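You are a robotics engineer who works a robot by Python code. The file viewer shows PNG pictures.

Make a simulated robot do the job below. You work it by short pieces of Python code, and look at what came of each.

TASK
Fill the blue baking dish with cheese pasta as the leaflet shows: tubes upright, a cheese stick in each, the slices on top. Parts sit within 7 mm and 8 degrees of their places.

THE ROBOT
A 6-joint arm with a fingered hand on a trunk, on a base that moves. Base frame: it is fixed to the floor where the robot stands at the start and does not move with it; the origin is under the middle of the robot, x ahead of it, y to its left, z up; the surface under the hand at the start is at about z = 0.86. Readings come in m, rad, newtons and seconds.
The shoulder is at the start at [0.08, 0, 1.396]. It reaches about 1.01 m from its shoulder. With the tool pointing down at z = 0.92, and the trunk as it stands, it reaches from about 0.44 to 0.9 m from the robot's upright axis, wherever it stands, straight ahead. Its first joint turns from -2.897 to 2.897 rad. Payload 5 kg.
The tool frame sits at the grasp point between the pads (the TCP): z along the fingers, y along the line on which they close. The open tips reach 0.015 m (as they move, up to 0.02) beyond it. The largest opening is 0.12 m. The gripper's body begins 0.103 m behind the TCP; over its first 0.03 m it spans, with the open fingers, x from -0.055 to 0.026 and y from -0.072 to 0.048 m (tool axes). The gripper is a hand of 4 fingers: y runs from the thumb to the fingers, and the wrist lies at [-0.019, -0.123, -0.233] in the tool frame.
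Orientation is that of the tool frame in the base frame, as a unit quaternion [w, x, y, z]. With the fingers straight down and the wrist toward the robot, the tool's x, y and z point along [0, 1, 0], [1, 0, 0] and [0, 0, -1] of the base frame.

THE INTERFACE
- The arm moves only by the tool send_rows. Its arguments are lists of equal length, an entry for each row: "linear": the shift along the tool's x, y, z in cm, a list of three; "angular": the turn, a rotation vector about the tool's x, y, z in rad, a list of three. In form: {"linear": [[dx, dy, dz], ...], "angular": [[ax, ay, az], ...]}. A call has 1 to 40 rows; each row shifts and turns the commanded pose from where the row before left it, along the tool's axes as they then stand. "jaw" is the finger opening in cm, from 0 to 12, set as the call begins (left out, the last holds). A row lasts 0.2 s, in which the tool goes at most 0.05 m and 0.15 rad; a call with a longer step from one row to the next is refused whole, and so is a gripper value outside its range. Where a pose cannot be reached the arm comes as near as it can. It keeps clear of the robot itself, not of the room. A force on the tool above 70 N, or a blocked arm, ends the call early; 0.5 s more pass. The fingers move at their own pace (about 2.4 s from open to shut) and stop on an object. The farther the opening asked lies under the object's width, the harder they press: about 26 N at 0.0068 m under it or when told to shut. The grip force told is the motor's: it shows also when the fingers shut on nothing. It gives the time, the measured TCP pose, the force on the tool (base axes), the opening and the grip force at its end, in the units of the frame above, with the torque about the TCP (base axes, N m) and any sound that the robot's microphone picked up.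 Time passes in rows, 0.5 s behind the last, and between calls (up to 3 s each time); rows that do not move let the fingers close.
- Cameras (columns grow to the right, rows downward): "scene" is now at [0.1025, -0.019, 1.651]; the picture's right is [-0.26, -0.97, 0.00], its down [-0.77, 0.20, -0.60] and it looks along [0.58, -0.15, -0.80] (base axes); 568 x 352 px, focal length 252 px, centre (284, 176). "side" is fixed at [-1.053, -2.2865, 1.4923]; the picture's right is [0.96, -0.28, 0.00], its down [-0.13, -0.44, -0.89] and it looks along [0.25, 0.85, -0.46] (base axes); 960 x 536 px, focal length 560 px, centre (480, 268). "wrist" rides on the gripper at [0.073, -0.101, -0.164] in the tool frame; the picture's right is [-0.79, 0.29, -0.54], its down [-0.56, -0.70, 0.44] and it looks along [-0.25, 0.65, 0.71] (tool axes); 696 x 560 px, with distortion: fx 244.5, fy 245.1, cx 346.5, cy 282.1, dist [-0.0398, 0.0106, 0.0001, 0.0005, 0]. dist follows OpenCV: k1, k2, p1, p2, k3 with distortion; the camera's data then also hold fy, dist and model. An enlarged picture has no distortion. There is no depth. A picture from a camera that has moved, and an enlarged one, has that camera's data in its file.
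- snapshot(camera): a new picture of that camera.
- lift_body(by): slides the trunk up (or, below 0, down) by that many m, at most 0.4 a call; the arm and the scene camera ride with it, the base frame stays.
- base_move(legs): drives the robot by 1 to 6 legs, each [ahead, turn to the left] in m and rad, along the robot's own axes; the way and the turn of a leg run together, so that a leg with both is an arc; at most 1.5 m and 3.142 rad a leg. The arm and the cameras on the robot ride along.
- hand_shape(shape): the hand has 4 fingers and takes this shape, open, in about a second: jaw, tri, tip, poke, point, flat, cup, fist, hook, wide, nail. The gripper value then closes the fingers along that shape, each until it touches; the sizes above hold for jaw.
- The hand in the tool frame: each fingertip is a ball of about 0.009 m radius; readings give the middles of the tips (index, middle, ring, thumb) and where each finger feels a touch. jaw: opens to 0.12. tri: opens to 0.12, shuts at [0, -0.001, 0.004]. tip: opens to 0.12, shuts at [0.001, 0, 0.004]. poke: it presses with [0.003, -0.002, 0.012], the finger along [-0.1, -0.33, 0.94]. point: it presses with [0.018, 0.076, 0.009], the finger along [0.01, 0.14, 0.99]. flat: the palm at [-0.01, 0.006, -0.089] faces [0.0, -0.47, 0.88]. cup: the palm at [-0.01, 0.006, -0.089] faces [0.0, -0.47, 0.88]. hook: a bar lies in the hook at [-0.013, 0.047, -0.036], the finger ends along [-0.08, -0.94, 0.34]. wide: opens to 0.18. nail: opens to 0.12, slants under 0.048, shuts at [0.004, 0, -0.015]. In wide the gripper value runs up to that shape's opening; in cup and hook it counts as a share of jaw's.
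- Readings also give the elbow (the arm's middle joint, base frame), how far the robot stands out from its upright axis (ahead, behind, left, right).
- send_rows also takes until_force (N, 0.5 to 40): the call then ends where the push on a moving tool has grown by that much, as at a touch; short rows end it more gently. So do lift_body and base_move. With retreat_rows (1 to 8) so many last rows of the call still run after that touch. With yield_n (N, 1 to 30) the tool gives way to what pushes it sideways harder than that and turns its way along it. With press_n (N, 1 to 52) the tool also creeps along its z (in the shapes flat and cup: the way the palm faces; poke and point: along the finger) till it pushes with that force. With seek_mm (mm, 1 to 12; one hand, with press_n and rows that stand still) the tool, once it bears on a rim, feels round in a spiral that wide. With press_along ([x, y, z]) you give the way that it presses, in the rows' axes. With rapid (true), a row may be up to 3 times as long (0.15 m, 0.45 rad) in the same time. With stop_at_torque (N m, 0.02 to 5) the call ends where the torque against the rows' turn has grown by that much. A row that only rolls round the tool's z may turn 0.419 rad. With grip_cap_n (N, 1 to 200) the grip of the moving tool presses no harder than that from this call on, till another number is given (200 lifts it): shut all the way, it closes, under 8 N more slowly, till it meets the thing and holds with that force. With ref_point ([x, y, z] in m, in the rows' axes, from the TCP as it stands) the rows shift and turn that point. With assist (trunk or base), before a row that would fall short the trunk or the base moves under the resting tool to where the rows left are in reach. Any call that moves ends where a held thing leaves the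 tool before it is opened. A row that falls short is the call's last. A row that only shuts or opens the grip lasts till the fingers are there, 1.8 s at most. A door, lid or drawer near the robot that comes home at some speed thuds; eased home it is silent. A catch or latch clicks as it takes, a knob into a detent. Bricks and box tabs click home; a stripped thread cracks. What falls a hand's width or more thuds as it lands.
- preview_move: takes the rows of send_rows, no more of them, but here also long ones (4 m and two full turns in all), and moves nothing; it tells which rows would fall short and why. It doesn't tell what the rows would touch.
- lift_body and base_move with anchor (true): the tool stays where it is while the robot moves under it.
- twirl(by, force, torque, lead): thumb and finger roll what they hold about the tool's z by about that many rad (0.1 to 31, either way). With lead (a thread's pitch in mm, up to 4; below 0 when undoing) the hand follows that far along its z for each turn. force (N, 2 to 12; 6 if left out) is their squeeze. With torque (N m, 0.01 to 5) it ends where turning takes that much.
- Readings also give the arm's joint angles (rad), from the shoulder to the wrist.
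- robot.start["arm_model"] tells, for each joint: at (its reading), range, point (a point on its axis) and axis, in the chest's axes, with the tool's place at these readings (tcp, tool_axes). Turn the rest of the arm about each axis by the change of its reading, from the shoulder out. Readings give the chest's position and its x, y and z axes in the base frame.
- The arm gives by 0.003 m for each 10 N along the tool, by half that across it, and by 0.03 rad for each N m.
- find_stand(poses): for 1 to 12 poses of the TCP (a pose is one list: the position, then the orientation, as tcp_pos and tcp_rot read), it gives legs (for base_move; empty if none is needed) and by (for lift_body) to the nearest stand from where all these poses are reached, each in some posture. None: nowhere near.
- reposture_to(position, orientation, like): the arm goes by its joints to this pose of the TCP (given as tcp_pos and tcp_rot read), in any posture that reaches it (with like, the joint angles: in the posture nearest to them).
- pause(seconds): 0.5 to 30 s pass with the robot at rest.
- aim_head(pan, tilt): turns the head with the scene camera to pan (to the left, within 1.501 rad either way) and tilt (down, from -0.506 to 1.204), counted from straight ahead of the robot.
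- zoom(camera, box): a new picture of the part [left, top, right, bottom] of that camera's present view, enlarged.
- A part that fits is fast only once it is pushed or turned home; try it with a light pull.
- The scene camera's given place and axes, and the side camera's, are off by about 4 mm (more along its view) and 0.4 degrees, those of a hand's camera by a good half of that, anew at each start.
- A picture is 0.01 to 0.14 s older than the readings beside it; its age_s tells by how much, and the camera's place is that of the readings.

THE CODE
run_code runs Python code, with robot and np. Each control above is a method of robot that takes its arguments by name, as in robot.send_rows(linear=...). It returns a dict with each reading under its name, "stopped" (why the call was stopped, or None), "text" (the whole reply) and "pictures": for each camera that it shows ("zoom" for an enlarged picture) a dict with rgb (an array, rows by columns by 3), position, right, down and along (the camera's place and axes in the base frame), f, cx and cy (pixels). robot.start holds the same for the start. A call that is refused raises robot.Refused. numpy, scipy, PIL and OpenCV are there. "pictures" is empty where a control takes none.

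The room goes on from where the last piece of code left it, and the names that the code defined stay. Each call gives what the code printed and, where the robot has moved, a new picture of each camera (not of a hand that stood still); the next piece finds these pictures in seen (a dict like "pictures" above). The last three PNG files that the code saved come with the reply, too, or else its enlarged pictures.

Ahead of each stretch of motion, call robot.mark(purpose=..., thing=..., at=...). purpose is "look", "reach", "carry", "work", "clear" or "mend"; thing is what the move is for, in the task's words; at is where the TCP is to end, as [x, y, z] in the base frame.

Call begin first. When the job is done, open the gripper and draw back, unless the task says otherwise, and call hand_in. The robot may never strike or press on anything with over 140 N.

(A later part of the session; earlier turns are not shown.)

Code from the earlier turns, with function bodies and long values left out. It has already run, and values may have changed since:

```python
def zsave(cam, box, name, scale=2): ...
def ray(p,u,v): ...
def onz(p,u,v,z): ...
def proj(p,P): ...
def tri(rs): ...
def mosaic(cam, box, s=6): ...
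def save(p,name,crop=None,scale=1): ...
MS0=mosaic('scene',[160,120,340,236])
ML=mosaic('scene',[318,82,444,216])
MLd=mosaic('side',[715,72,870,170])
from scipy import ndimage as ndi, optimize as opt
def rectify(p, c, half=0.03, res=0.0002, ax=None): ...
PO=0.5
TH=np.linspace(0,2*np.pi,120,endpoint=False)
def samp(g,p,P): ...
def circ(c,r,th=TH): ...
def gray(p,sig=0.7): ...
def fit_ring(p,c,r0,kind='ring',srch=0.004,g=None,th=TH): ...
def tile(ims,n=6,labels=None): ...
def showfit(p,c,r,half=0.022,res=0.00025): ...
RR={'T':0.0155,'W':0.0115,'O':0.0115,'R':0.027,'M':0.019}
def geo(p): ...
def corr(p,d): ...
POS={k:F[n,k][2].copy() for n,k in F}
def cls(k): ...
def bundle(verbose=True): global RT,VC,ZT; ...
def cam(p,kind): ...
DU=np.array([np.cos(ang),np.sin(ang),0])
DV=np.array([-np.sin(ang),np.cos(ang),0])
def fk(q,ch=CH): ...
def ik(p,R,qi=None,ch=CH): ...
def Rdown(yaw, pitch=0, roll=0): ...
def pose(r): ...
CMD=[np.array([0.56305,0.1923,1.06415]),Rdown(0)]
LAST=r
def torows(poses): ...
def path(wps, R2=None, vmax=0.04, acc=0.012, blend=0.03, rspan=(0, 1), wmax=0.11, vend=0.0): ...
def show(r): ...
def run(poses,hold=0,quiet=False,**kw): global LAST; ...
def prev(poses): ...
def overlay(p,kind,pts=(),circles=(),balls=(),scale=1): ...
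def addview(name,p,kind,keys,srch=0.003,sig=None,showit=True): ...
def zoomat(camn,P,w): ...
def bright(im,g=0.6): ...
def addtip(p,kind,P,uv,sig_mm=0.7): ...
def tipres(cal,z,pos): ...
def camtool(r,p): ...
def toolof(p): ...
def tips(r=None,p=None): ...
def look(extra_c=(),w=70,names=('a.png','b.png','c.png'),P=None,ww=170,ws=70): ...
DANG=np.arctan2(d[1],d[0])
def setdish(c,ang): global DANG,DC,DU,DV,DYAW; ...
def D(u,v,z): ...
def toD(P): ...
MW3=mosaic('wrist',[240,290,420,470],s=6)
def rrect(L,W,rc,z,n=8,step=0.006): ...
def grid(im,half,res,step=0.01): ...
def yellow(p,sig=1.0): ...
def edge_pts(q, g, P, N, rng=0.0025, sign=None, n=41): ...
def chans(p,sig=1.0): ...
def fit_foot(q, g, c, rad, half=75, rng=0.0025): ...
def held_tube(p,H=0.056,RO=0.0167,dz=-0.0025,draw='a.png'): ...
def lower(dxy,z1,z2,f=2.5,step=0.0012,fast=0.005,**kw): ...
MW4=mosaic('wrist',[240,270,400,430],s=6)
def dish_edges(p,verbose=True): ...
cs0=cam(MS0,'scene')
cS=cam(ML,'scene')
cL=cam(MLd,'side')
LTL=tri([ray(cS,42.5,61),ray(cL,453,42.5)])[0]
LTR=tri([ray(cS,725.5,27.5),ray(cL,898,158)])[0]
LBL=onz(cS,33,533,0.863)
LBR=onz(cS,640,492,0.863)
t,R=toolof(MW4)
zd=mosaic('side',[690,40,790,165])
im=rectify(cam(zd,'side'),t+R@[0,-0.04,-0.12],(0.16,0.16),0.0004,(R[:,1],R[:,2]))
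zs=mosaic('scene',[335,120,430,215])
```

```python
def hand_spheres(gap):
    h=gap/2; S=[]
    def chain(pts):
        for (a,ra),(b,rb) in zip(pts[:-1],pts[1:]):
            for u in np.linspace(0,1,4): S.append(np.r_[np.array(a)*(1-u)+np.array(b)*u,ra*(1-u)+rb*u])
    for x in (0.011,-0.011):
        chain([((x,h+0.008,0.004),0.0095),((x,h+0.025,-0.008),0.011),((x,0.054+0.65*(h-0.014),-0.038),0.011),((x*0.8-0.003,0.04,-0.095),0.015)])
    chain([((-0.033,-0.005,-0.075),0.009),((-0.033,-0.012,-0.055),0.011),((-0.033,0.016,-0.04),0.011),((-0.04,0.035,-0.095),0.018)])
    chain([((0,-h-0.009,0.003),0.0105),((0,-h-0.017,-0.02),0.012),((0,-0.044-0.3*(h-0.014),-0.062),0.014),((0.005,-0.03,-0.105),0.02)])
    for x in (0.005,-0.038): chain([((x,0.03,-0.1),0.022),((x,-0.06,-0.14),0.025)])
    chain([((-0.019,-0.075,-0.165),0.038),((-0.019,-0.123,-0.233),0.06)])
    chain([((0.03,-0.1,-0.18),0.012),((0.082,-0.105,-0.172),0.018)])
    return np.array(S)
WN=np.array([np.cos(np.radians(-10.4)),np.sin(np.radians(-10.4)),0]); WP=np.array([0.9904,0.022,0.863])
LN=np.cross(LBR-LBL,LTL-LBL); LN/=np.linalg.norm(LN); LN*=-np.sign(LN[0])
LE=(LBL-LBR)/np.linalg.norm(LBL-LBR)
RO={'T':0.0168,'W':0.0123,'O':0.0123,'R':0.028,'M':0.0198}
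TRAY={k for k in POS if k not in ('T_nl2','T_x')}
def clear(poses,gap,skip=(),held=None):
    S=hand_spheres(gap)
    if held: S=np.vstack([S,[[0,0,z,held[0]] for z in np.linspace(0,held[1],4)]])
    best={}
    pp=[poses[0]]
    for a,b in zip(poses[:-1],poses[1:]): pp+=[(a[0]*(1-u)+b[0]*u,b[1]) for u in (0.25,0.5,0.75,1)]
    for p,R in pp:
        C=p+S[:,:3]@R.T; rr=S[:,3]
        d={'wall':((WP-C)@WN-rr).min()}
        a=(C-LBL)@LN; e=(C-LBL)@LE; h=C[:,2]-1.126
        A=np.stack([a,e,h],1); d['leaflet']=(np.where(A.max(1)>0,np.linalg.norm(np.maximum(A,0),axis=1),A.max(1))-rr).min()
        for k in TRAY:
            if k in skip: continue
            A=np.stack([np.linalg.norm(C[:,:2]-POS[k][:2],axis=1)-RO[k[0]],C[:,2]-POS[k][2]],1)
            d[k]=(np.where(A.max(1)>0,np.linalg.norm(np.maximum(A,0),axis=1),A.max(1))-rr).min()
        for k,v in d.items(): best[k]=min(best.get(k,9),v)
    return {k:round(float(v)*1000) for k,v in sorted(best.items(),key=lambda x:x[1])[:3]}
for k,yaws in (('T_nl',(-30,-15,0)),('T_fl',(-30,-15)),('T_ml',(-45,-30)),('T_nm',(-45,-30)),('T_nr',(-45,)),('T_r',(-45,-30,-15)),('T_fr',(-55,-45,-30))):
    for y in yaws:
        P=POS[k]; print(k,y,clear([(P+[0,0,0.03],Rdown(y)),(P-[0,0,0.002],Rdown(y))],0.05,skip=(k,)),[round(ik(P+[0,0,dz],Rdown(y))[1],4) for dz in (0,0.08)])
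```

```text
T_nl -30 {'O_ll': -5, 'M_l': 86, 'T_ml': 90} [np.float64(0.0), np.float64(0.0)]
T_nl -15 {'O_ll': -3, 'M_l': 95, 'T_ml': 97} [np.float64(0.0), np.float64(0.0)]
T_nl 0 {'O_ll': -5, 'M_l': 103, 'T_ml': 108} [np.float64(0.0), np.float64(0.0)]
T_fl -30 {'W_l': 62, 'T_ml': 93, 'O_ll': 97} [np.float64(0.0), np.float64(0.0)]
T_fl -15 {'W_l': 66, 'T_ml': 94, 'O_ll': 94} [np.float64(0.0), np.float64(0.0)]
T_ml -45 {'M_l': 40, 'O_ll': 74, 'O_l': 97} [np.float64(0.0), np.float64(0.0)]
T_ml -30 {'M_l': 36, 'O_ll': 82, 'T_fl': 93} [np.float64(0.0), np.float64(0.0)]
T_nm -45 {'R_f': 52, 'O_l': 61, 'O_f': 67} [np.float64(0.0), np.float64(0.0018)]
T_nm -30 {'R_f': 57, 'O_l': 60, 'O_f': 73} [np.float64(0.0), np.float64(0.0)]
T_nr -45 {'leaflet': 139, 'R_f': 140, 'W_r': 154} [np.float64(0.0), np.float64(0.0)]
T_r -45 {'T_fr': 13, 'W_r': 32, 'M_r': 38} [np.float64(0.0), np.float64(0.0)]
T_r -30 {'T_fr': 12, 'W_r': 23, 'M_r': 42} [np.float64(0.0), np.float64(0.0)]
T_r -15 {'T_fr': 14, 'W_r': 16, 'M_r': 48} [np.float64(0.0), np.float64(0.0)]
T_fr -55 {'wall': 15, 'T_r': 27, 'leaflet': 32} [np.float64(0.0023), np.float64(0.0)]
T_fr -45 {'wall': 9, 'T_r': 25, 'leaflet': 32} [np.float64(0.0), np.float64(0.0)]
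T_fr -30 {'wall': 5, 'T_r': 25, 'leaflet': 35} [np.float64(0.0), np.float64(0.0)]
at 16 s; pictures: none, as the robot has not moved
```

```python
def goto(P,R2,zh,zc=0.985,via=(),jaw=None,skip=(),held=None,gap=0.05,minclear=4,rspan=(0.1,0.9),dry=False,blend=0.03,**kw):
    p0=CMD[0]
    wps=[[p0[0],p0[1],max(zc,p0[2]+1e-4)]]+[[v[0],v[1],zc] for v in via]+[[P[0],P[1],zc],[P[0],P[1],zh]]
    ps=path(wps,R2,vmax=0.047,acc=0.013,blend=blend,rspan=rspan)
    c=clear([tuple(CMD)]+ps,gap,skip,held); print(len(ps),'rows; clearance',c)
    lin,angl=torows(ps); tx=robot.preview_move(linear=lin,angular=angl)['text']
    ok=tx.startswith('every row is in reach')
    if dry or not ok or min(c.values())<minclear:
        print(tx); 
        if dry: return ps
        raise RuntimeError('not sent')
    if jaw is not None: kw['jaw']=jaw
    return run(ps,hold=1,quiet=True,**kw)
def wrist6(box=(262,280,378,373.3)):
    return robot.zoom(camera='wrist',box=list(box))['pictures']['zoom']
def fused(p):
    # the picture's camera, moved to the mean of the three estimates of the tool's place
    t,R=toolof(p); m=(t+pose(LAST)[0]+CMD[0]+BIAS)/3
    q=dict(p); q['position']=p['position']+(m-t); return q
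BIAS=np.array([0.0005,-0.0007,-0.0005])
def sight(k,name='a.png'):
    p=fused(wrist6((262,295,378,388.3))); q=cam(p,'wrist'); t,R=toolof(p)
    cc,rr,sc=fit_ring(q,POS[k],RT if k[0]=='T' else RR[k[0]]*1.03,'ring' if k[0]=='T' else 'disc',0.004)
    print(k,'seen off by',((cc-POS[k])*1000).round(1),'r',round(rr*1000,1),'score',round(sc,2),'in tool',(R.T@(cc-t)*1000).round(1))
    if name: save(overlay(p,'wrist',circles=[(cc,rr)]),name)
    return cc,rr,sc,t,R
for y in (30,40,50): P=POS['T_nl']; print(y,clear([(P+[0,0,0.03],Rdown(y)),(P-[0,0,0.002],Rdown(y))],0.05,skip=('T_nl',)))
robot.mark(purpose='clear',thing='pasta tube',at=(CMD[0]+[0,0,0.04]).tolist())
r=run([],hold=1,jaw=4.8)
P=POS['T_nl']
robot.mark(purpose='reach',thing='pasta tube',at=[P[0],P[1],0.92])
r=goto(P,Rdown(40),0.946,skip=('T_nl',)); show(r)
res=sight('T_nl')
pS=mosaic('scene',[345,160,415,215]); save(pS,'b.png',scale=2)
```

```text
30 {'O_ll': 7, 'M_l': 112, 'T_ml': 114}
40 {'O_ll': 13, 'M_l': 107, 'T_ml': 118}
50 {'O_ll': 19, 'M_l': 101, 'T_ml': 119}
t 17.3 stop None tcp [ 0.5768 -0.4638  0.9195] err mm [ 0.9 -0.4 -0.8] deg [-0.02  0.36  0.08] F [0.2, -0.6, -0.4] gap 0.0469 grip 0.1 chest 1.3958
    mean force: [-0.15, -0.06, 0.29]
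    fingertips: [[0.012, 0.0325, 0.0056], [-0.0109, 0.033, 0.0047], [-0.0325, -0.0088, -0.067], [0.0006, -0.0341, 0.0046]]
    joints allow a turn about the tool's z of: [1.745, -1.571]
21 rows; clearance {'O_ll': 24, 'leaflet': 49, 'T_nm': 50}
t 21.9 stop None tcp [0.5765 0.283  0.9449] err mm [ 1.5 -1.6 -1.1] deg [-0.21  0.1  -0.05] F [0.6, -0.3, 0.6] gap 0.0472 grip 0.0 chest 1.3958
    fingertips: [[0.012, 0.0325, 0.0056], [-0.0109, 0.033, 0.0047], [-0.0325, -0.0088, -0.067], [-0.0007, -0.0357, 0.0041]]
    joints allow a turn about the tool's z of: [1.571, -1.396]
T_nl seen off by [-0.3 -0.2  0. ] r 15.4 score 1.29 in tool [ 2.1 -0.4 23.7]
at 22 s; pictures: scene, wrist, side, a.png, b.png
```

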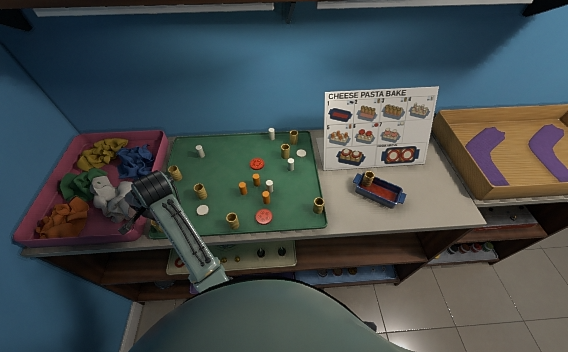

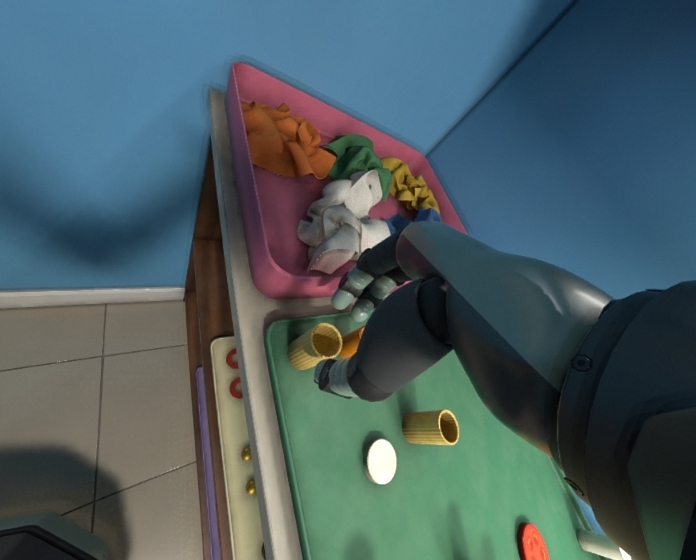

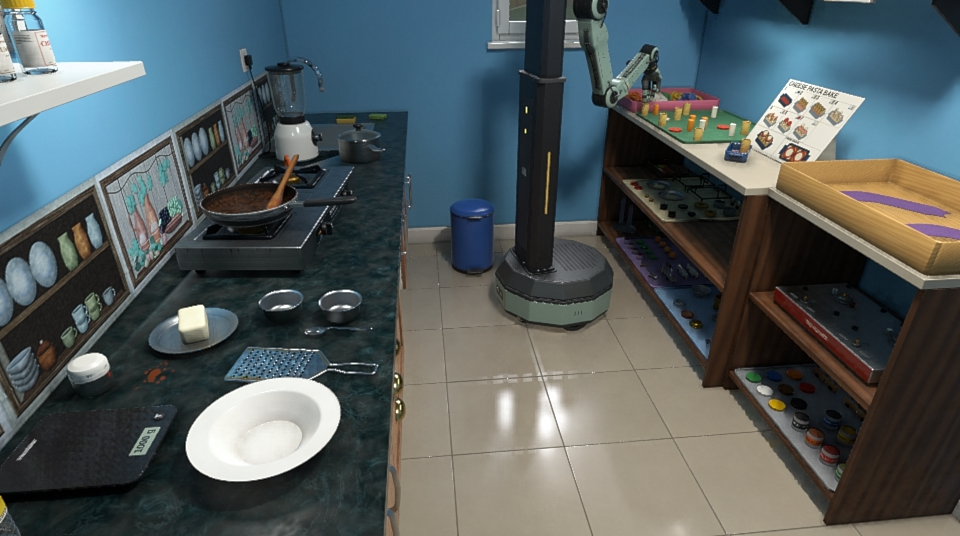

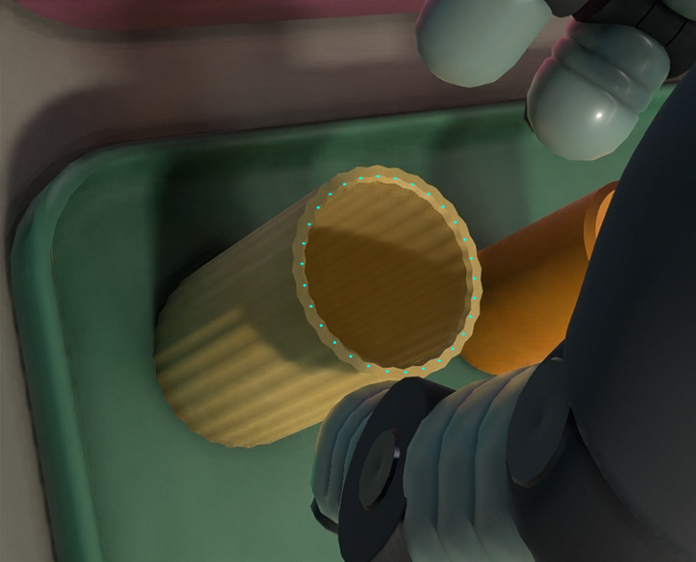

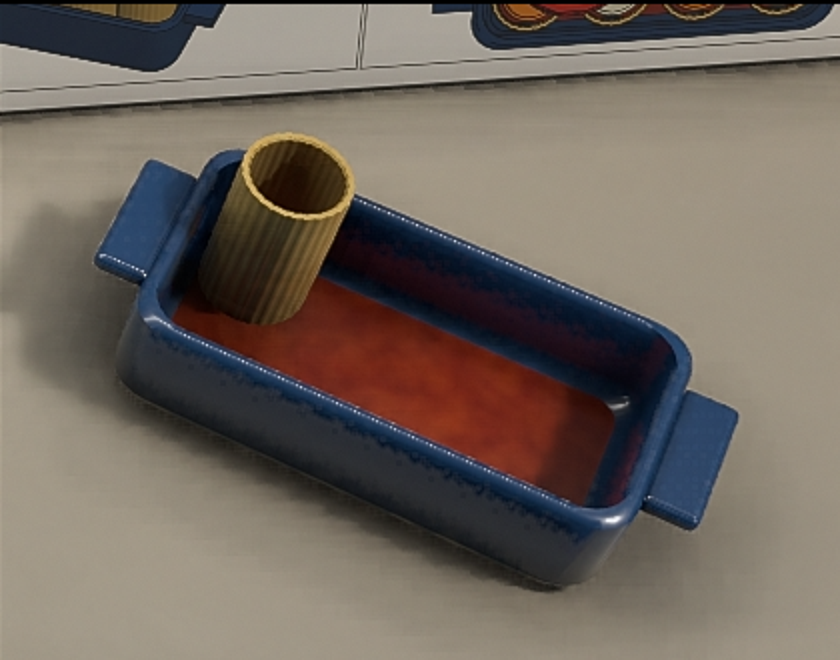

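```python
def fit2(q,c,radii,srch=0.003,g=None,free=False):
    # rim fit on colour edges at the given radii
    g=g or chans(q,0.8); N=np.stack([np.cos(TH),np.sin(TH),0*TH],1)
    def score(v):
        cc=np.array([v[0],v[1],c[2]]); k=v[2] if free else 1; s=0
        Q=np.stack([cc+N*(r_*k+d) for r_ in radii for d in (-0.0005,0.0005)])
        uv=proj(q,Q.reshape(-1,3))-PO
        pr=np.stack([ndi.map_coordinates(x,[uv[:,1],uv[:,0]],order=1,mode='nearest') for x in g],-1).reshape(len(radii),2,len(TH),3)
        d=np.linalg.norm(pr[:,1]-pr[:,0],axis=-1)
        return np.mean(np.tanh(d*6))
    a=np.arange(-srch,srch+1e-9,0.0005)
    b=max((score((c[0]+dx,c[1]+dy,1)),dx,dy) for dx in a for dy in a)
    v0=np.array([c[0]+b[1],c[1]+b[2],1])
    res=opt.minimize(lambda v:-score(v),v0,method='Nelder-Mead',options=dict(initial_simplex=np.vstack([v0,v0+np.diag([3e-4,3e-4,0.01])]),xatol=1e-5,fatol=1e-5))
    return np.array([res.x[0],res.x[1],c[2]]),(res.x[2] if free else 1),-res.fun
RAD={'T':(0.0146,0.0167),'W':(0.0111,0.0123),'O':(0.0111,0.0123),'R':(0.028,),'M':(0.0198,)}
def sight(k,name='a.png',box=(262,295,378,388.3)):
    p=fused(wrist6(box)); q=cam(p,'wrist'); t,R=toolof(p)
    cc,kk,sc=fit2(q,POS[k],RAD[k[0]],0.004)
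    print(k,'seen off by',((cc-POS[k])*1000).round(1),'score',round(sc,2),'in tool',(R.T@(cc-t)*1000).round(1))
    if name: save(overlay(p,'wrist',circles=[(cc,x) for x in RAD[k[0]]]),name)
    return cc,sc,t,R
SLOT={}; ZD=0.9235
def dish_scene(keys,name='b.png'):
    p=mosaic('scene',[345,158,415,215]); q=cam(p,'scene'); g=chans(p,0.8); out=[]
    for k in keys:
        cc,kk,sc=fit2(q,D(*SLOT[k],ZD),RAD['T'],0.003,g); SLOT[k]=toD(cc)[:2]; out.append((cc,RT)); print(k,(SLOT[k]*1000).round(1),round(sc,2),end='; ')
    print()
    if name: save(overlay(p,'scene',circles=out,scale=2),name)
    return p
SLOT['B1']=(-0.052,0.018); dish_scene(['B1'],None)
def grasp(k,thing,depth=0.002,cap=6,off=(0.0003,0.0),minsc=0.35,name=None):
    cc,sc,t,R=sight(k,name)
    if sc<minsc or np.linalg.norm(cc-POS[k])>0.0035: raise RuntimeError('part not where expected')
    goal=cc-np.array([0,0,depth])-R@np.array([off[0],off[1],0])
    g=CMD[0]+(goal-t)
    robot.mark(purpose='reach',thing=thing,at=goal.tolist())
    run(path([g],vmax=0.012),quiet=True)
    r=run([],hold=1,jaw=0,grip_cap_n=cap); TRAY.discard(k); return r
def held_tube(p,H=0.056,dz=-0.002,draw='a.png',slots=()):
    q=cam(p,'wrist'); t,R=toolof(p); g=chans(p,0.8)
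    c,kk,sc=fit2(q,t+R@[0,0,dz],RAD['T'],0.003,g)
    b,e=fit_foot(q,g,c-[0,0,H],0.0167)
    print('in tool: top',(R.T@(c-t)*1000).round(1),'foot',(R.T@(b-t)*1000).round(1),'fit',round(sc,2),round(e,2))
    print('dish frame: top',(toD(c)*1000).round(1),'foot',(toD(b)*1000).round(1),'tool',(toD(t)*1000).round(1),'cmd',(toD(CMD[0])*1000).round(1))
    cs=[(c,0.0146),(c,0.0167),(b,0.0167)]
    for k in slots:
        cc,kk,sc=fit2(q,D(*SLOT[k],ZD),RAD['T'],0.003,g); cs.append((cc,RT)); print(k,'wrist',(toD(cc)[:2]*1000).round(1),'scene',(np.array(SLOT[k])*1000).round(1),round(sc,2))
    if draw: save(overlay(p,'wrist',circles=cs),draw)
    return c,b
grasp('T_nl','pasta tube',name='c.png')
tg=D(-0.0172,0.018,0.99)
robot.mark(purpose='carry',thing='pasta tube',at=D(-0.0172,0.018,0.921).tolist())
r=goto(tg,Rdown(DYAW),0.986,zc=1.01,held=(0.017,0.04),gap=0.028); show(r)
p=fused(mosaic('wrist',[240,290,410,460],s=6)); c,b=held_tube(p,slots=['B1']); dish_edges(p)
```

```text
B1 [-49.4  17.2] 0.89; 
T_nl seen off by [-0.7 -0.   0. ] score 0.88 in tool [ 2.4 -0.5 23.7]
t 24.2 stop None tcp [0.5735 0.2839 0.9193] err mm [ 0.3 -1.9 -1. ] deg [-0.1   0.05 -0.05] F [0.3, -0.1, -0.7] gap 0.025 grip 5.7 chest 1.3958
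    mean force: [-0.02, -0.03, -0.22]
    fingertips: [[0.0114, 0.0191, 0.0044], [-0.0106, 0.0218, 0.0048], [-0.0333, -0.0077, -0.0664], [0.0005, -0.0261, 0.0042]]
    touch: [[0.0082, 0.0125, 0.0056], [-0.0073, 0.0153, 0.0047], -, [0.0005, -0.0171, 0.0029]]
    joints allow a turn about the tool's z of: [1.745, -1.571]
22 rows; clearance {'O_ll': 15, 'T_nm': 36, 'O_f': 38}
t 29.0 stop None tcp [ 0.5514 -0.4912  0.985 ] err mm [-1.2 -2.7 -1. ] deg [ 0.26 -0.02 -0.14] F [-0.2, -0.7, 0.5] gap 0.0244 grip 5.6 chest 1.3958
    fingertips: [[0.0114, 0.0191, 0.0044], [-0.0107, 0.0207, 0.0052], [-0.0333, -0.0058, -0.0779], [0.0001, -0.0238, 0.0028]]
    touch: [[0.009, 0.0129, 0.0047], [-0.008, 0.015, 0.0054], -, [0.0, -0.017, 0.0037]]
    joints allow a turn about the tool's z of: [1.92, -1.571]
in tool: top [-0.7 -0.8 -2. ] foot [-1.5 -0.8 54. ] fit 0.7 0.09
dish frame: top [-15.   18.  987.5] foot [-14.2  17.8 931.5] tool [-15.7  18.7 985.5] cmd [-17.2  18.  986. ]
B1 wrist [-50.4  17.4] scene [-49.4  17.2] 0.93
left [-0.08 -0.04 -0.01] [-0.1 -1.8]
near [-0.14 -0.07  0.43] [-0.1 -2.6]
right [-1.66 -1.4  -1.09] [-1.7 -1. ]
at 29 s; pictures: scene, wrist, side, c.png, a.png
```

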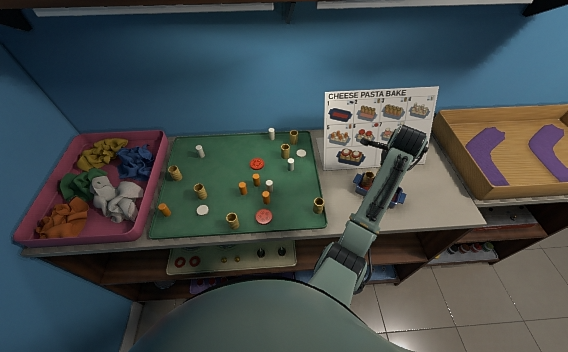

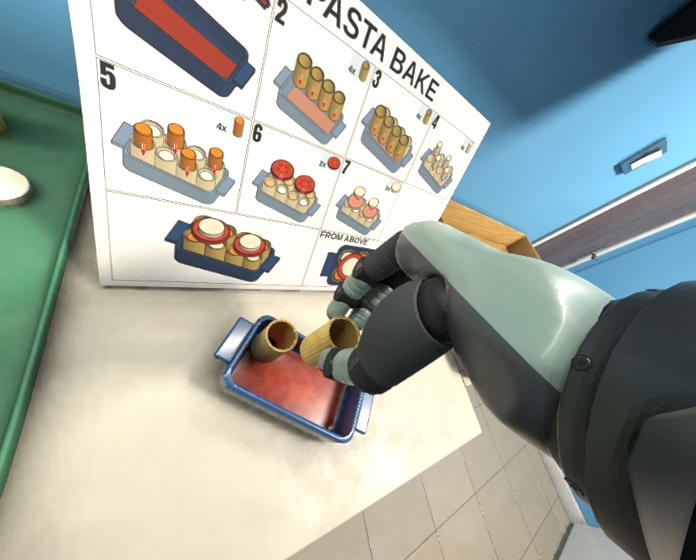

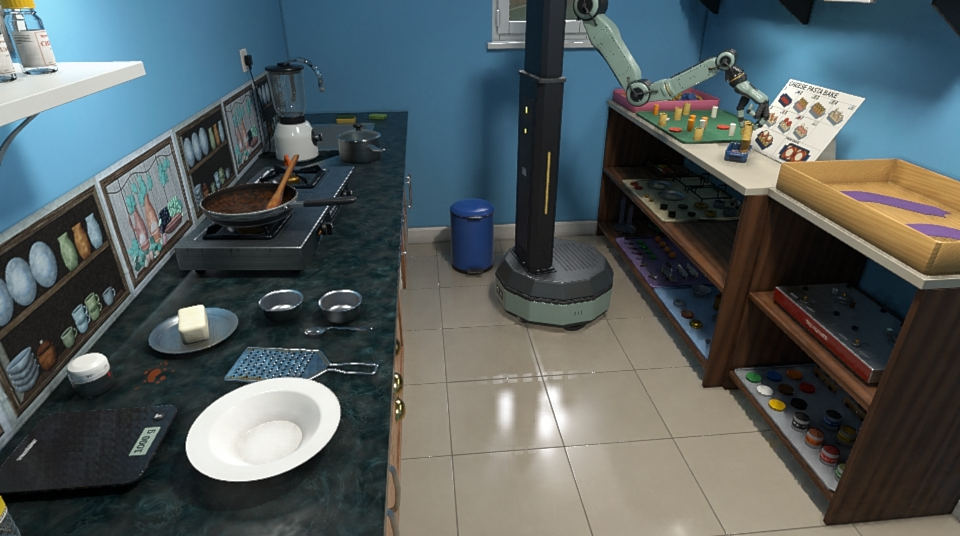

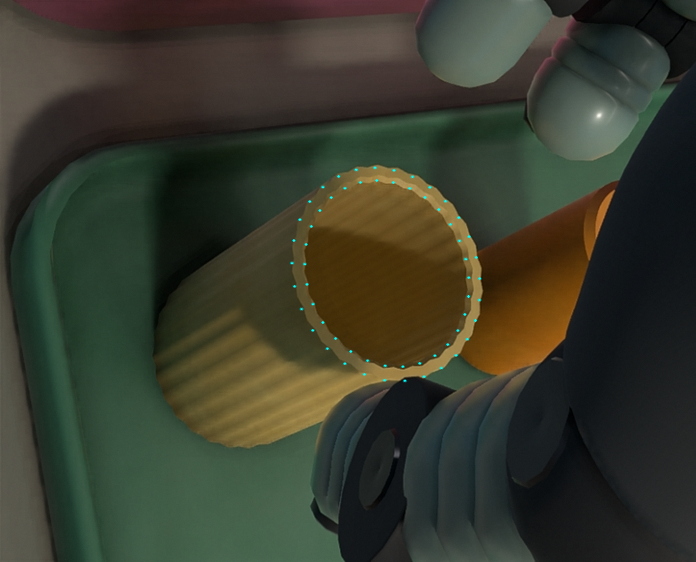

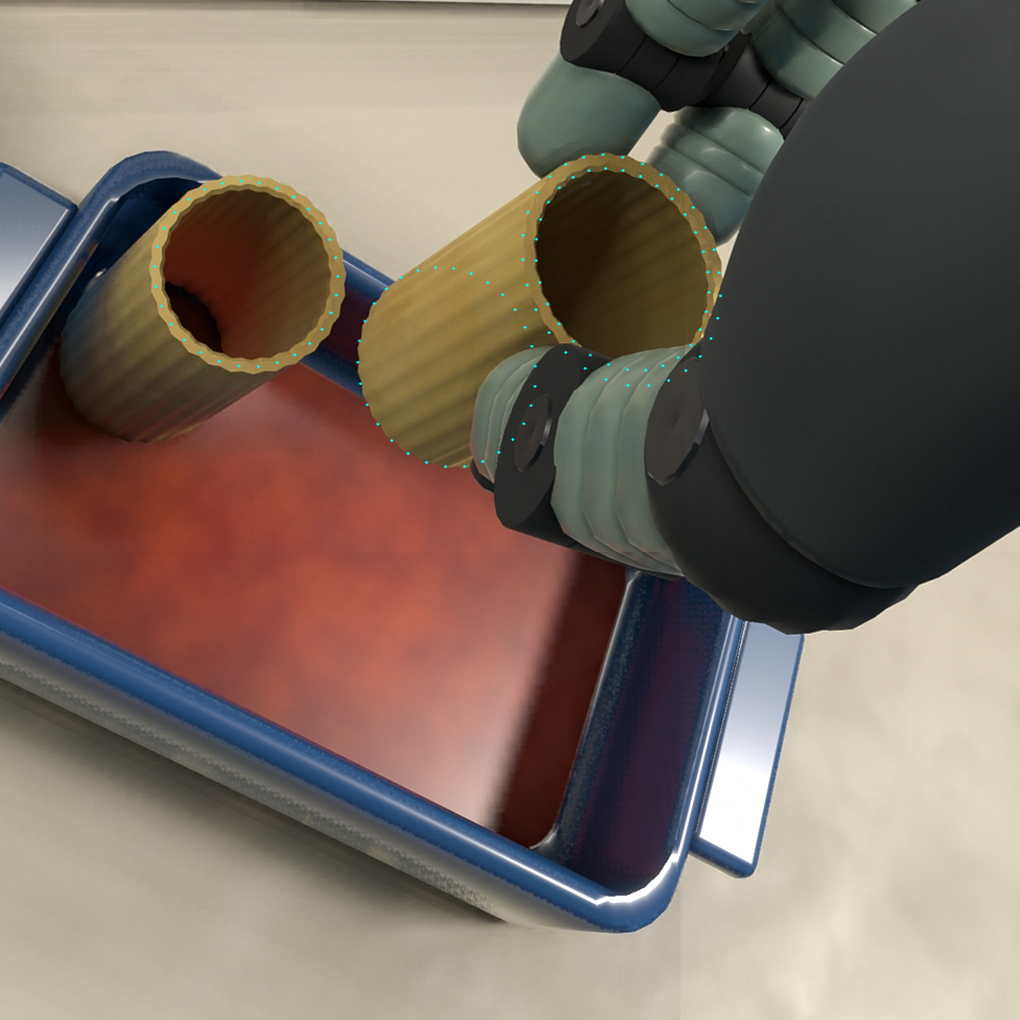

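```python
def lower2(d1,d2,z1=0.929,z2=0.9235,z3=0.917,f=2.5,zd=None):
    # d1: shift (u,v) made at the start of the way down; d2: further shift made between z1 and z2
    p=CMD[0].copy(); R=CMD[1]; a=p+DU*d1[0]+DV*d1[1]; b=a+DU*d2[0]+DV*d2[1]; ps=[]
    n=max(2,int(np.ceil((p[2]-z1)/0.005)))
    zs=p[2]+(z1-p[2])*np.arange(1,n+1)/n
    for i,z in enumerate(zs): ps.append((np.r_[p[:2]+(a-p)[:2]*min(1,(i+1)/(1 if np.hypot(*d1)<0.003 else 2)),z],R))
    for u in (1/3,2/3,1): ps.append((np.r_[a[:2]+(b-a)[:2]*u,z1+(z2-z1)*u],R))
    m=int(np.ceil((z2-z3)/0.0012))
    ps+=[(np.r_[b[:2],z2+(z3-z2)*i/m],R) for i in range(1,m+1)]
    r=run(ps,until_force=f)
    if r['stopped']:
        z=CMD[0][2]+0.0005; zz=np.array([x[0][2] for x in ps])[::-1]
        CMD[1]=R; CMD[0]=np.array([np.interp(z,zz,[x[0][j] for x in ps][::-1]) for j in (0,1)]+[z])
    return r
r=lower2((0,0.0005),(-0.004,0))
p=fused(mosaic('wrist',[220,270,400,440],s=6)); c,b=held_tube(p,slots=['B1']); dish_edges(p)
```

```text
t 33.6 stop stopped in row 20: the force on the tool changed by as much as was asked; the commanded pose now lies on the row's line, as far along as the tool got tcp [ 0.5566 -0.4869  0.9216] err mm [ 0.8 -0.9  4.6] deg [ 0.    0.   -0.04] F [-1.4, 0.2, 0.6] gap 0.0241 grip 6.0 chest 1.3958
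    fingertips: [[0.0114, 0.0191, 0.0044], [-0.012, 0.0208, 0.004], [-0.0333, -0.0058, -0.0779], [0.0003, -0.0245, 0.0032]]
    touch: [[0.0075, 0.0128, 0.006], [-0.0079, 0.0148, 0.0042], -, [-0.0005, -0.0173, 0.0033]]
    joints allow a turn about the tool's z of: [1.745, -1.571]
    stopped in row 20: the force on the tool changed by as much as was asked; the commanded pose now lies on the row's line, as far along as the tool got
STOPPED; CMD set to measured
in tool: top [-1.  -1.1 -2. ] foot [-1.5 -0.5 54. ] fit 0.73 0.13
dish frame: top [-20.2  18.2 923.6] foot [-19.8  18.8 867.6] tool [-21.2  19.2 921.6] cmd [-21.2  18.5 922.1]
B1 wrist [-53.6  17.4] scene [-49.4  17.2] 0.9
left [-0.7  -0.04  0.74] [0.  1.3]
near [-0.45 -0.31  0.24] [-0.5  0.2]
at 34 s; pictures: scene, wrist, side, a.png
```

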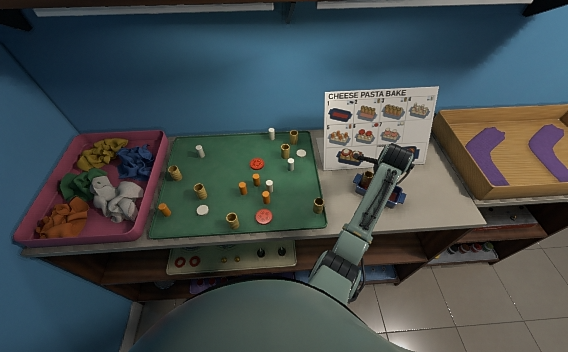

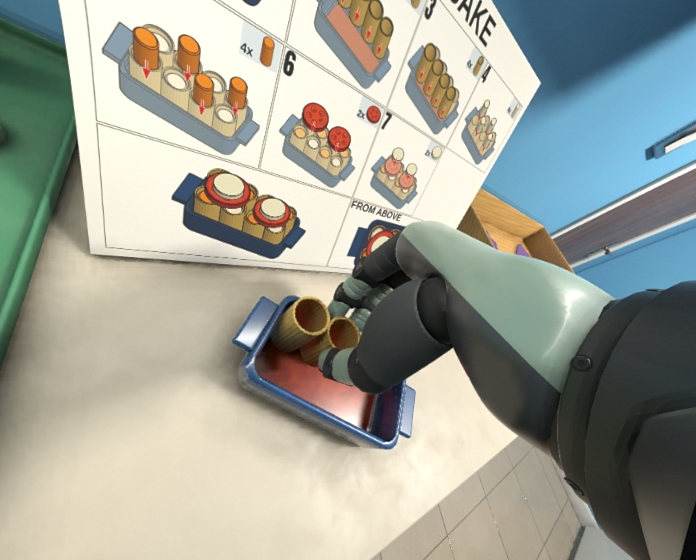

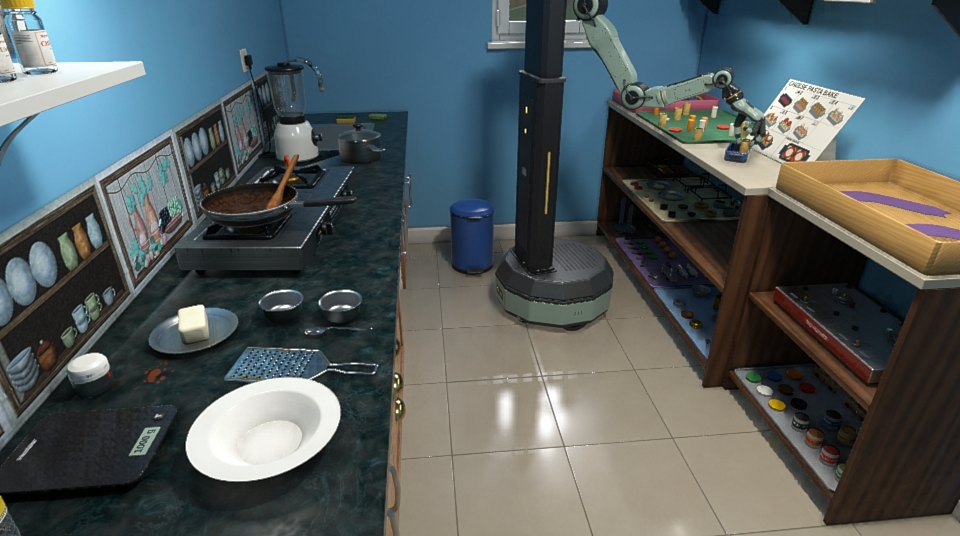

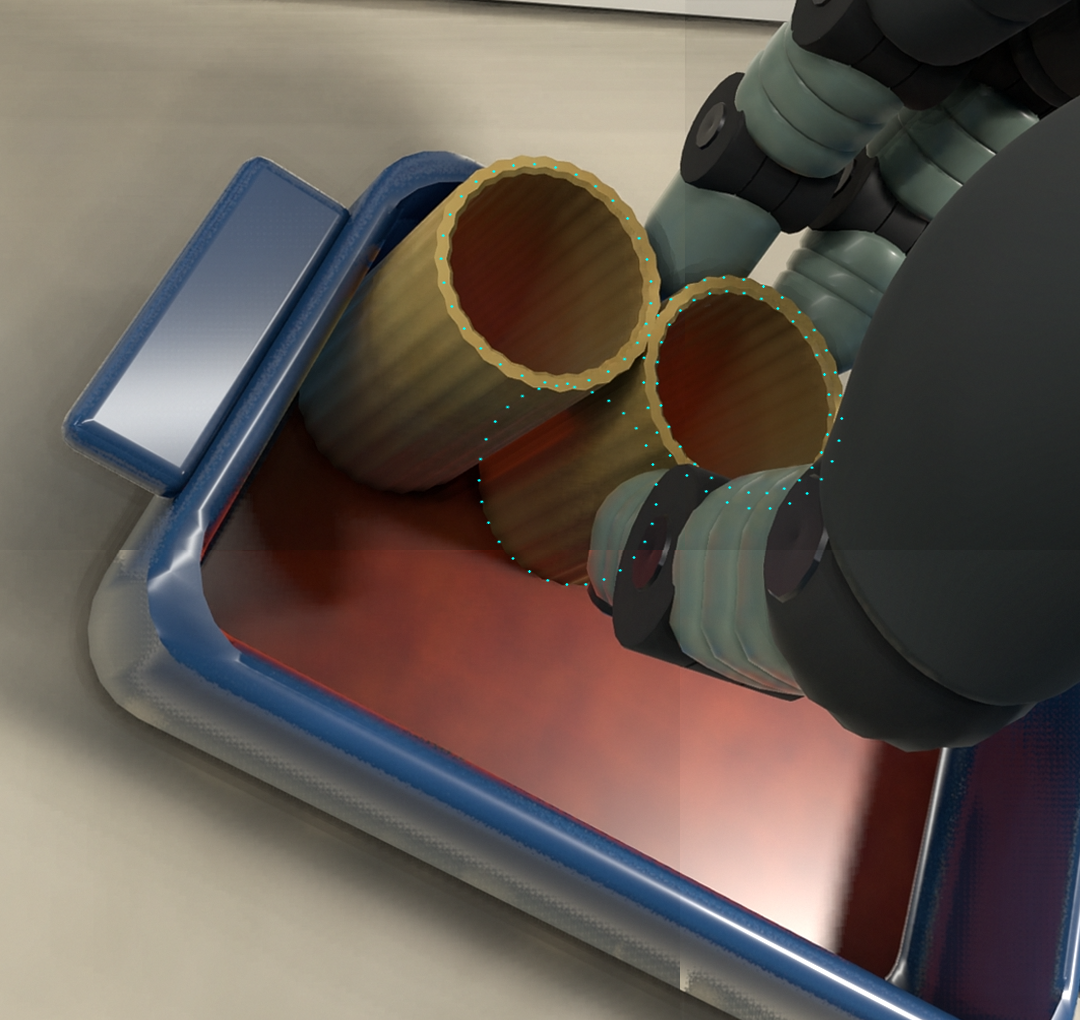

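```python
def release(thing,jaw=4.8):
    robot.mark(purpose='clear',thing=thing,at=(CMD[0]+[0,0,0.04]).tolist())
    return run([],hold=1,jaw=jaw,quiet=True)
def reach(k,yaw,thing,via=(),zh=None,jaw=None,R2=None,**kw):
    P=POS[k]; robot.mark(purpose='reach',thing=thing,at=[P[0],P[1],P[2]-0.002])
    return goto(P,Rdown(yaw) if R2 is None else R2,zh or P[2]+0.024,skip=(k,),via=via,jaw=jaw,**kw)
def carry_tube(u,v,via=(),keys=(),**kw):
    tg=D(u,v,0.99); robot.mark(purpose='carry',thing='pasta tube',at=D(u,v,0.921).tolist())
    r=goto(tg,Rdown(DYAW),0.985,zc=1.01,held=(0.017,0.04),gap=0.028,via=via,**kw); show(r)
    p=fused(mosaic('wrist',[210,270,410,460],s=5)); c,b=held_tube(p,slots=keys); dish_edges(p); return p,c,b
SLOT['B1']=(-0.053,0.0174); SLOT['B2']=(-0.0195,0.0185)
release('pasta tube')
reach('T_fl',-20,'pasta tube')
dish_scene(['B1','B2'])
grasp('T_fl','pasta tube',name='c.png')
p,c,b=carry_tube(0.0155,0.018,keys=['B1','B2'])
```

```text
21 rows; clearance {'W_m': 54, 'O_b': 55, 'O_l': 55}
B1 [-53.   17.1] 0.87; B2 [-19.5  18.2] 0.87; 
T_fl seen off by [1.  0.6 0. ] score 0.94 in tool [ 1.4  1.3 23.8]
t 42.4 stop None tcp [0.7864 0.2343 0.9187] err mm [ 0.4 -1.9 -1.3] deg [ 0.07 -0.09  0.05] F [-0.4, 0.0, -0.3] gap 0.0238 grip 5.3 chest 1.3958
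    mean force: [-0.03, 0.02, 0.13]
    fingertips: [[0.0122, 0.0205, 0.005], [-0.0111, 0.0211, 0.0052], [-0.0334, -0.0079, -0.0697], [0.0004, -0.0236, 0.0033]]
    touch: [[0.0079, 0.0149, 0.0047], [-0.0075, 0.0136, 0.005], -, [0.0012, -0.0156, 0.004]]
    joints allow a turn about the tool's z of: [0.524, -1.571]
22 rows; clearance {'O_b': 36, 'W_m': 40, 'O_l': 48}
t 47.3 stop None tcp [ 0.5312 -0.5123  0.9831] err mm [ 2.1 -1.  -1.9] deg [ 0.4  -0.08 -0.04] F [-0.1, -0.4, 0.3] gap 0.0239 grip 6.3 chest 1.3958
    fingertips: [[0.0122, 0.0205, 0.005], [-0.0127, 0.0208, 0.0052], [-0.0331, -0.0055, -0.0765], [-0.0001, -0.0245, 0.0028]]
    touch: [[0.0083, 0.015, 0.0056], [-0.0092, 0.0136, 0.0048], -, [0.0, -0.0163, 0.004]]
    joints allow a turn about the tool's z of: [1.92, -1.571]
in tool: top [ 1.   0.3 -2. ] foot [ 0.4 -1.  54. ] fit 0.74 0.09
dish frame: top [ 14.2  19.6 985.3] foot [ 14.5  18.1 929.3] tool [ 15.1  19.3 983.3] cmd [ 15.5  18.  985. ]
B1 wrist [-53.2  16.6] scene [-53.   17.1] 0.94
B2 wrist [-19.9  17.8] scene [-19.5  18.2] 0.93
left [-2.92  1.23  2.03] [1.2 1. ]
near [-1.05 -0.92 -0.37] [-0.7 -0.3]
right [-2.   -0.69 -0.28] [-0.7 -2.3]
at 47 s; pictures: scene, wrist, side, b.png, c.png, a.png
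```

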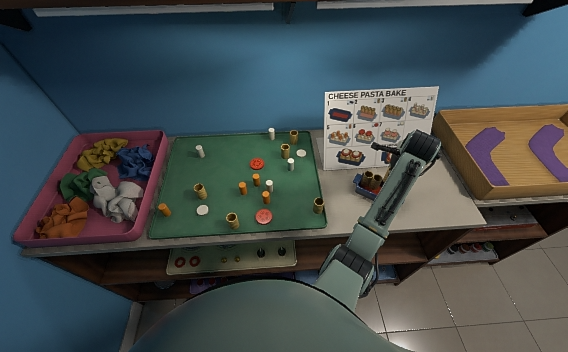

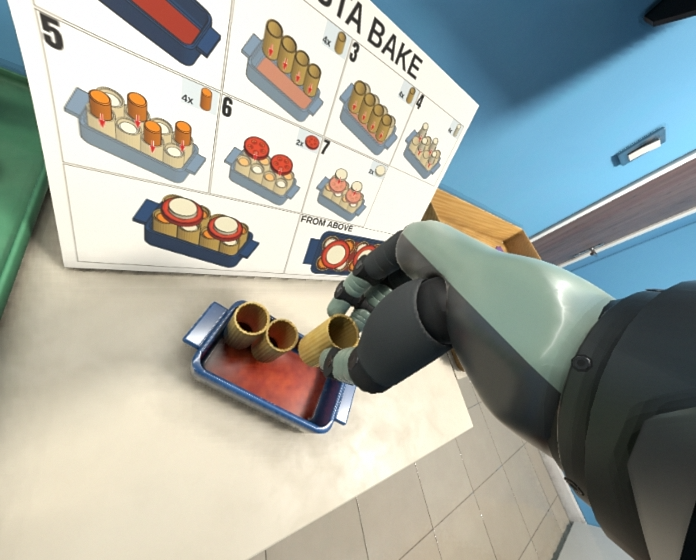

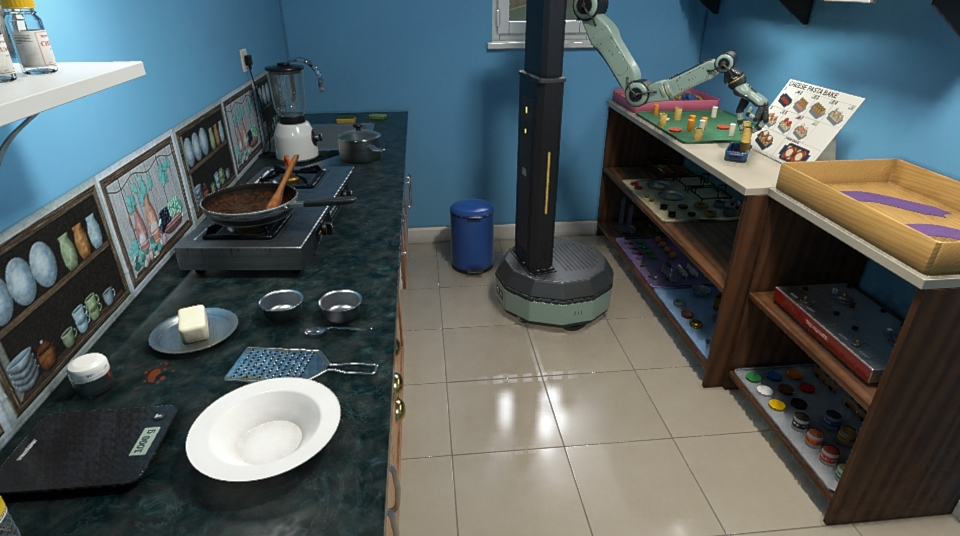

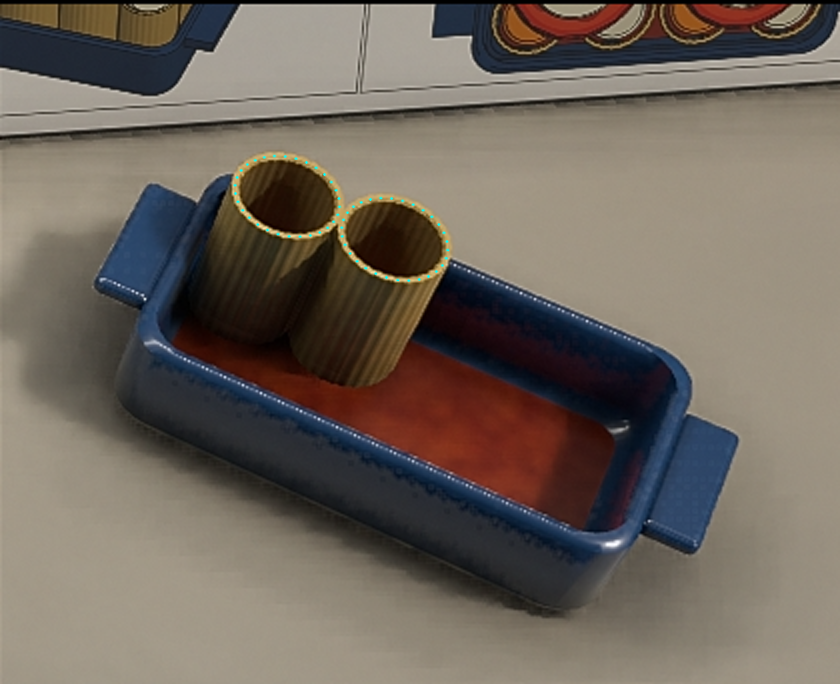

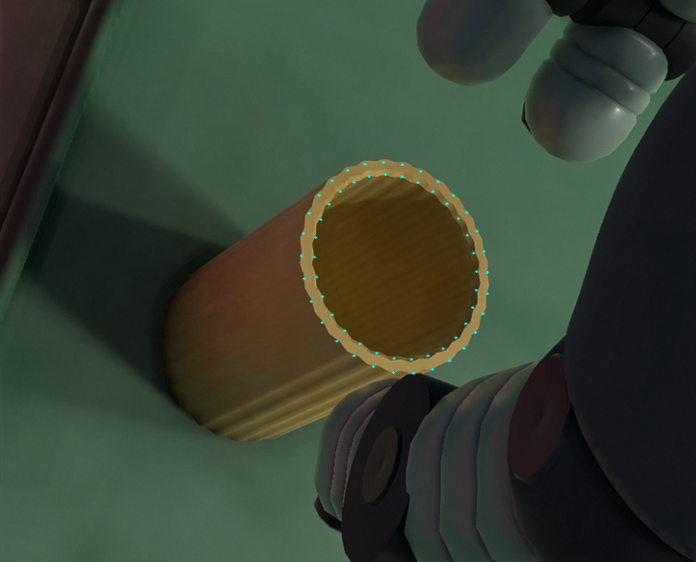

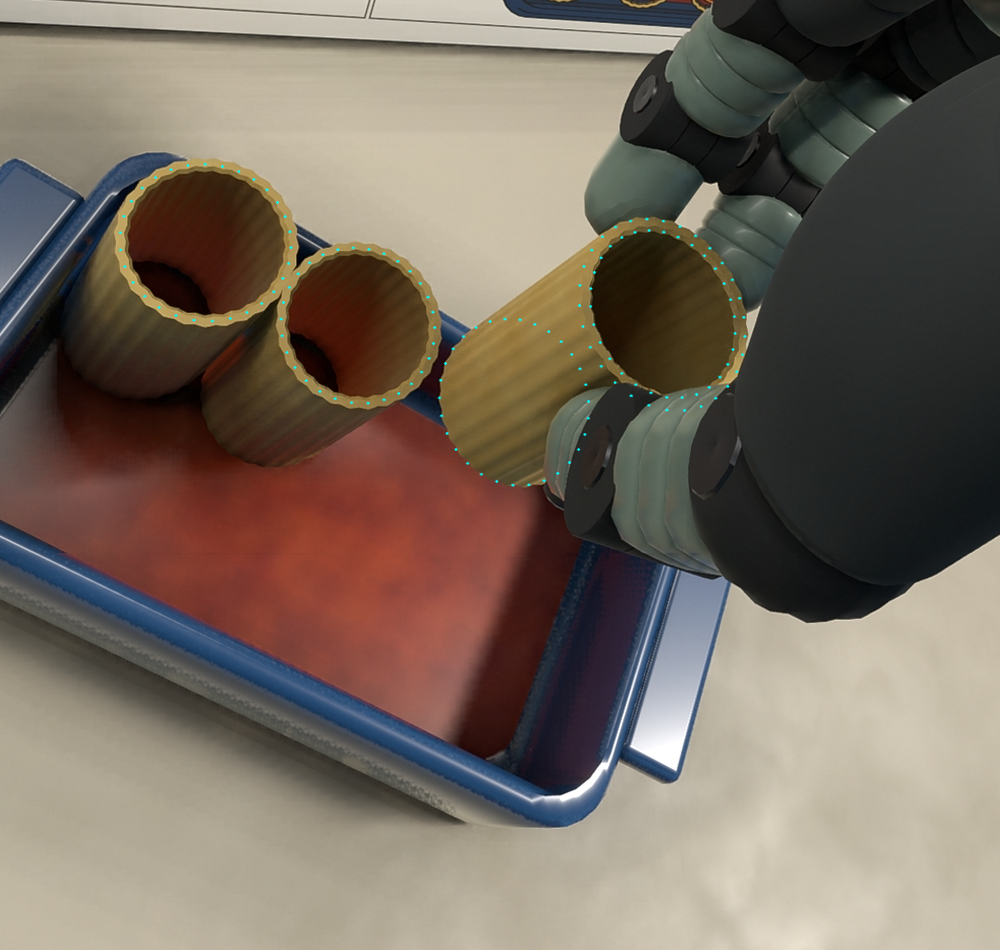

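```python
r=lower2((0.0015,-0.0008),(-0.0008,0.0005),z1=0.931,z2=0.925)
p=fused(mosaic('wrist',[200,260,400,440],s=5)); c,b=held_tube(p,slots=['B1','B2']); dish_edges(p)
```

```text
t 51.8 stop stopped in row 20: the force on the tool changed by as much as was asked; the commanded pose now lies on the row's line, as far along as the tool got tcp [ 0.53   -0.513   0.9209] err mm [ 1.6 -1.5  3.9] deg [ 0.3  -0.13 -0.04] F [0.3, 1.6, 1.0] gap 0.0221 grip 6.2 chest 1.3958
    fingertips: [[0.0103, 0.0205, 0.0047], [-0.0107, 0.0205, 0.0053], [-0.0331, -0.0055, -0.0765], [-0.0002, -0.0241, 0.004]]
    touch: [[0.0085, 0.015, 0.0046], [-0.0088, 0.0147, 0.005], -, [0.0001, -0.0169, 0.0034]]
    joints allow a turn about the tool's z of: [1.92, -1.396]
    stopped in row 20: the force on the tool changed by as much as was asked; the commanded pose now lies on the row's line, as far along as the tool got
STOPPED; CMD set to measured
in tool: top [ 1.2 -0.2 -2. ] foot [ 0.5 -0.6 54. ] fit 0.8 0.11
dish frame: top [ 15.6  19.3 923.2] foot [ 16.2  18.8 867.2] tool [ 16.8  19.4 921.2] cmd [ 16.2  17.7 921.4]
B1 wrist [-53.2  17.2] scene [-53.   17.1] 0.93
B2 wrist [-19.9  18.4] scene [-19.5  18.2] 0.92
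left [-1.7   1.62  2.32] [1.7 1.1]
near [-1.89 -0.42  0.27] [-2.   0.4]
right [-0.88 -0.61 -0.26] [-1.  -0.1]
at 52 s; pictures: scene, wrist, side, a.png
```

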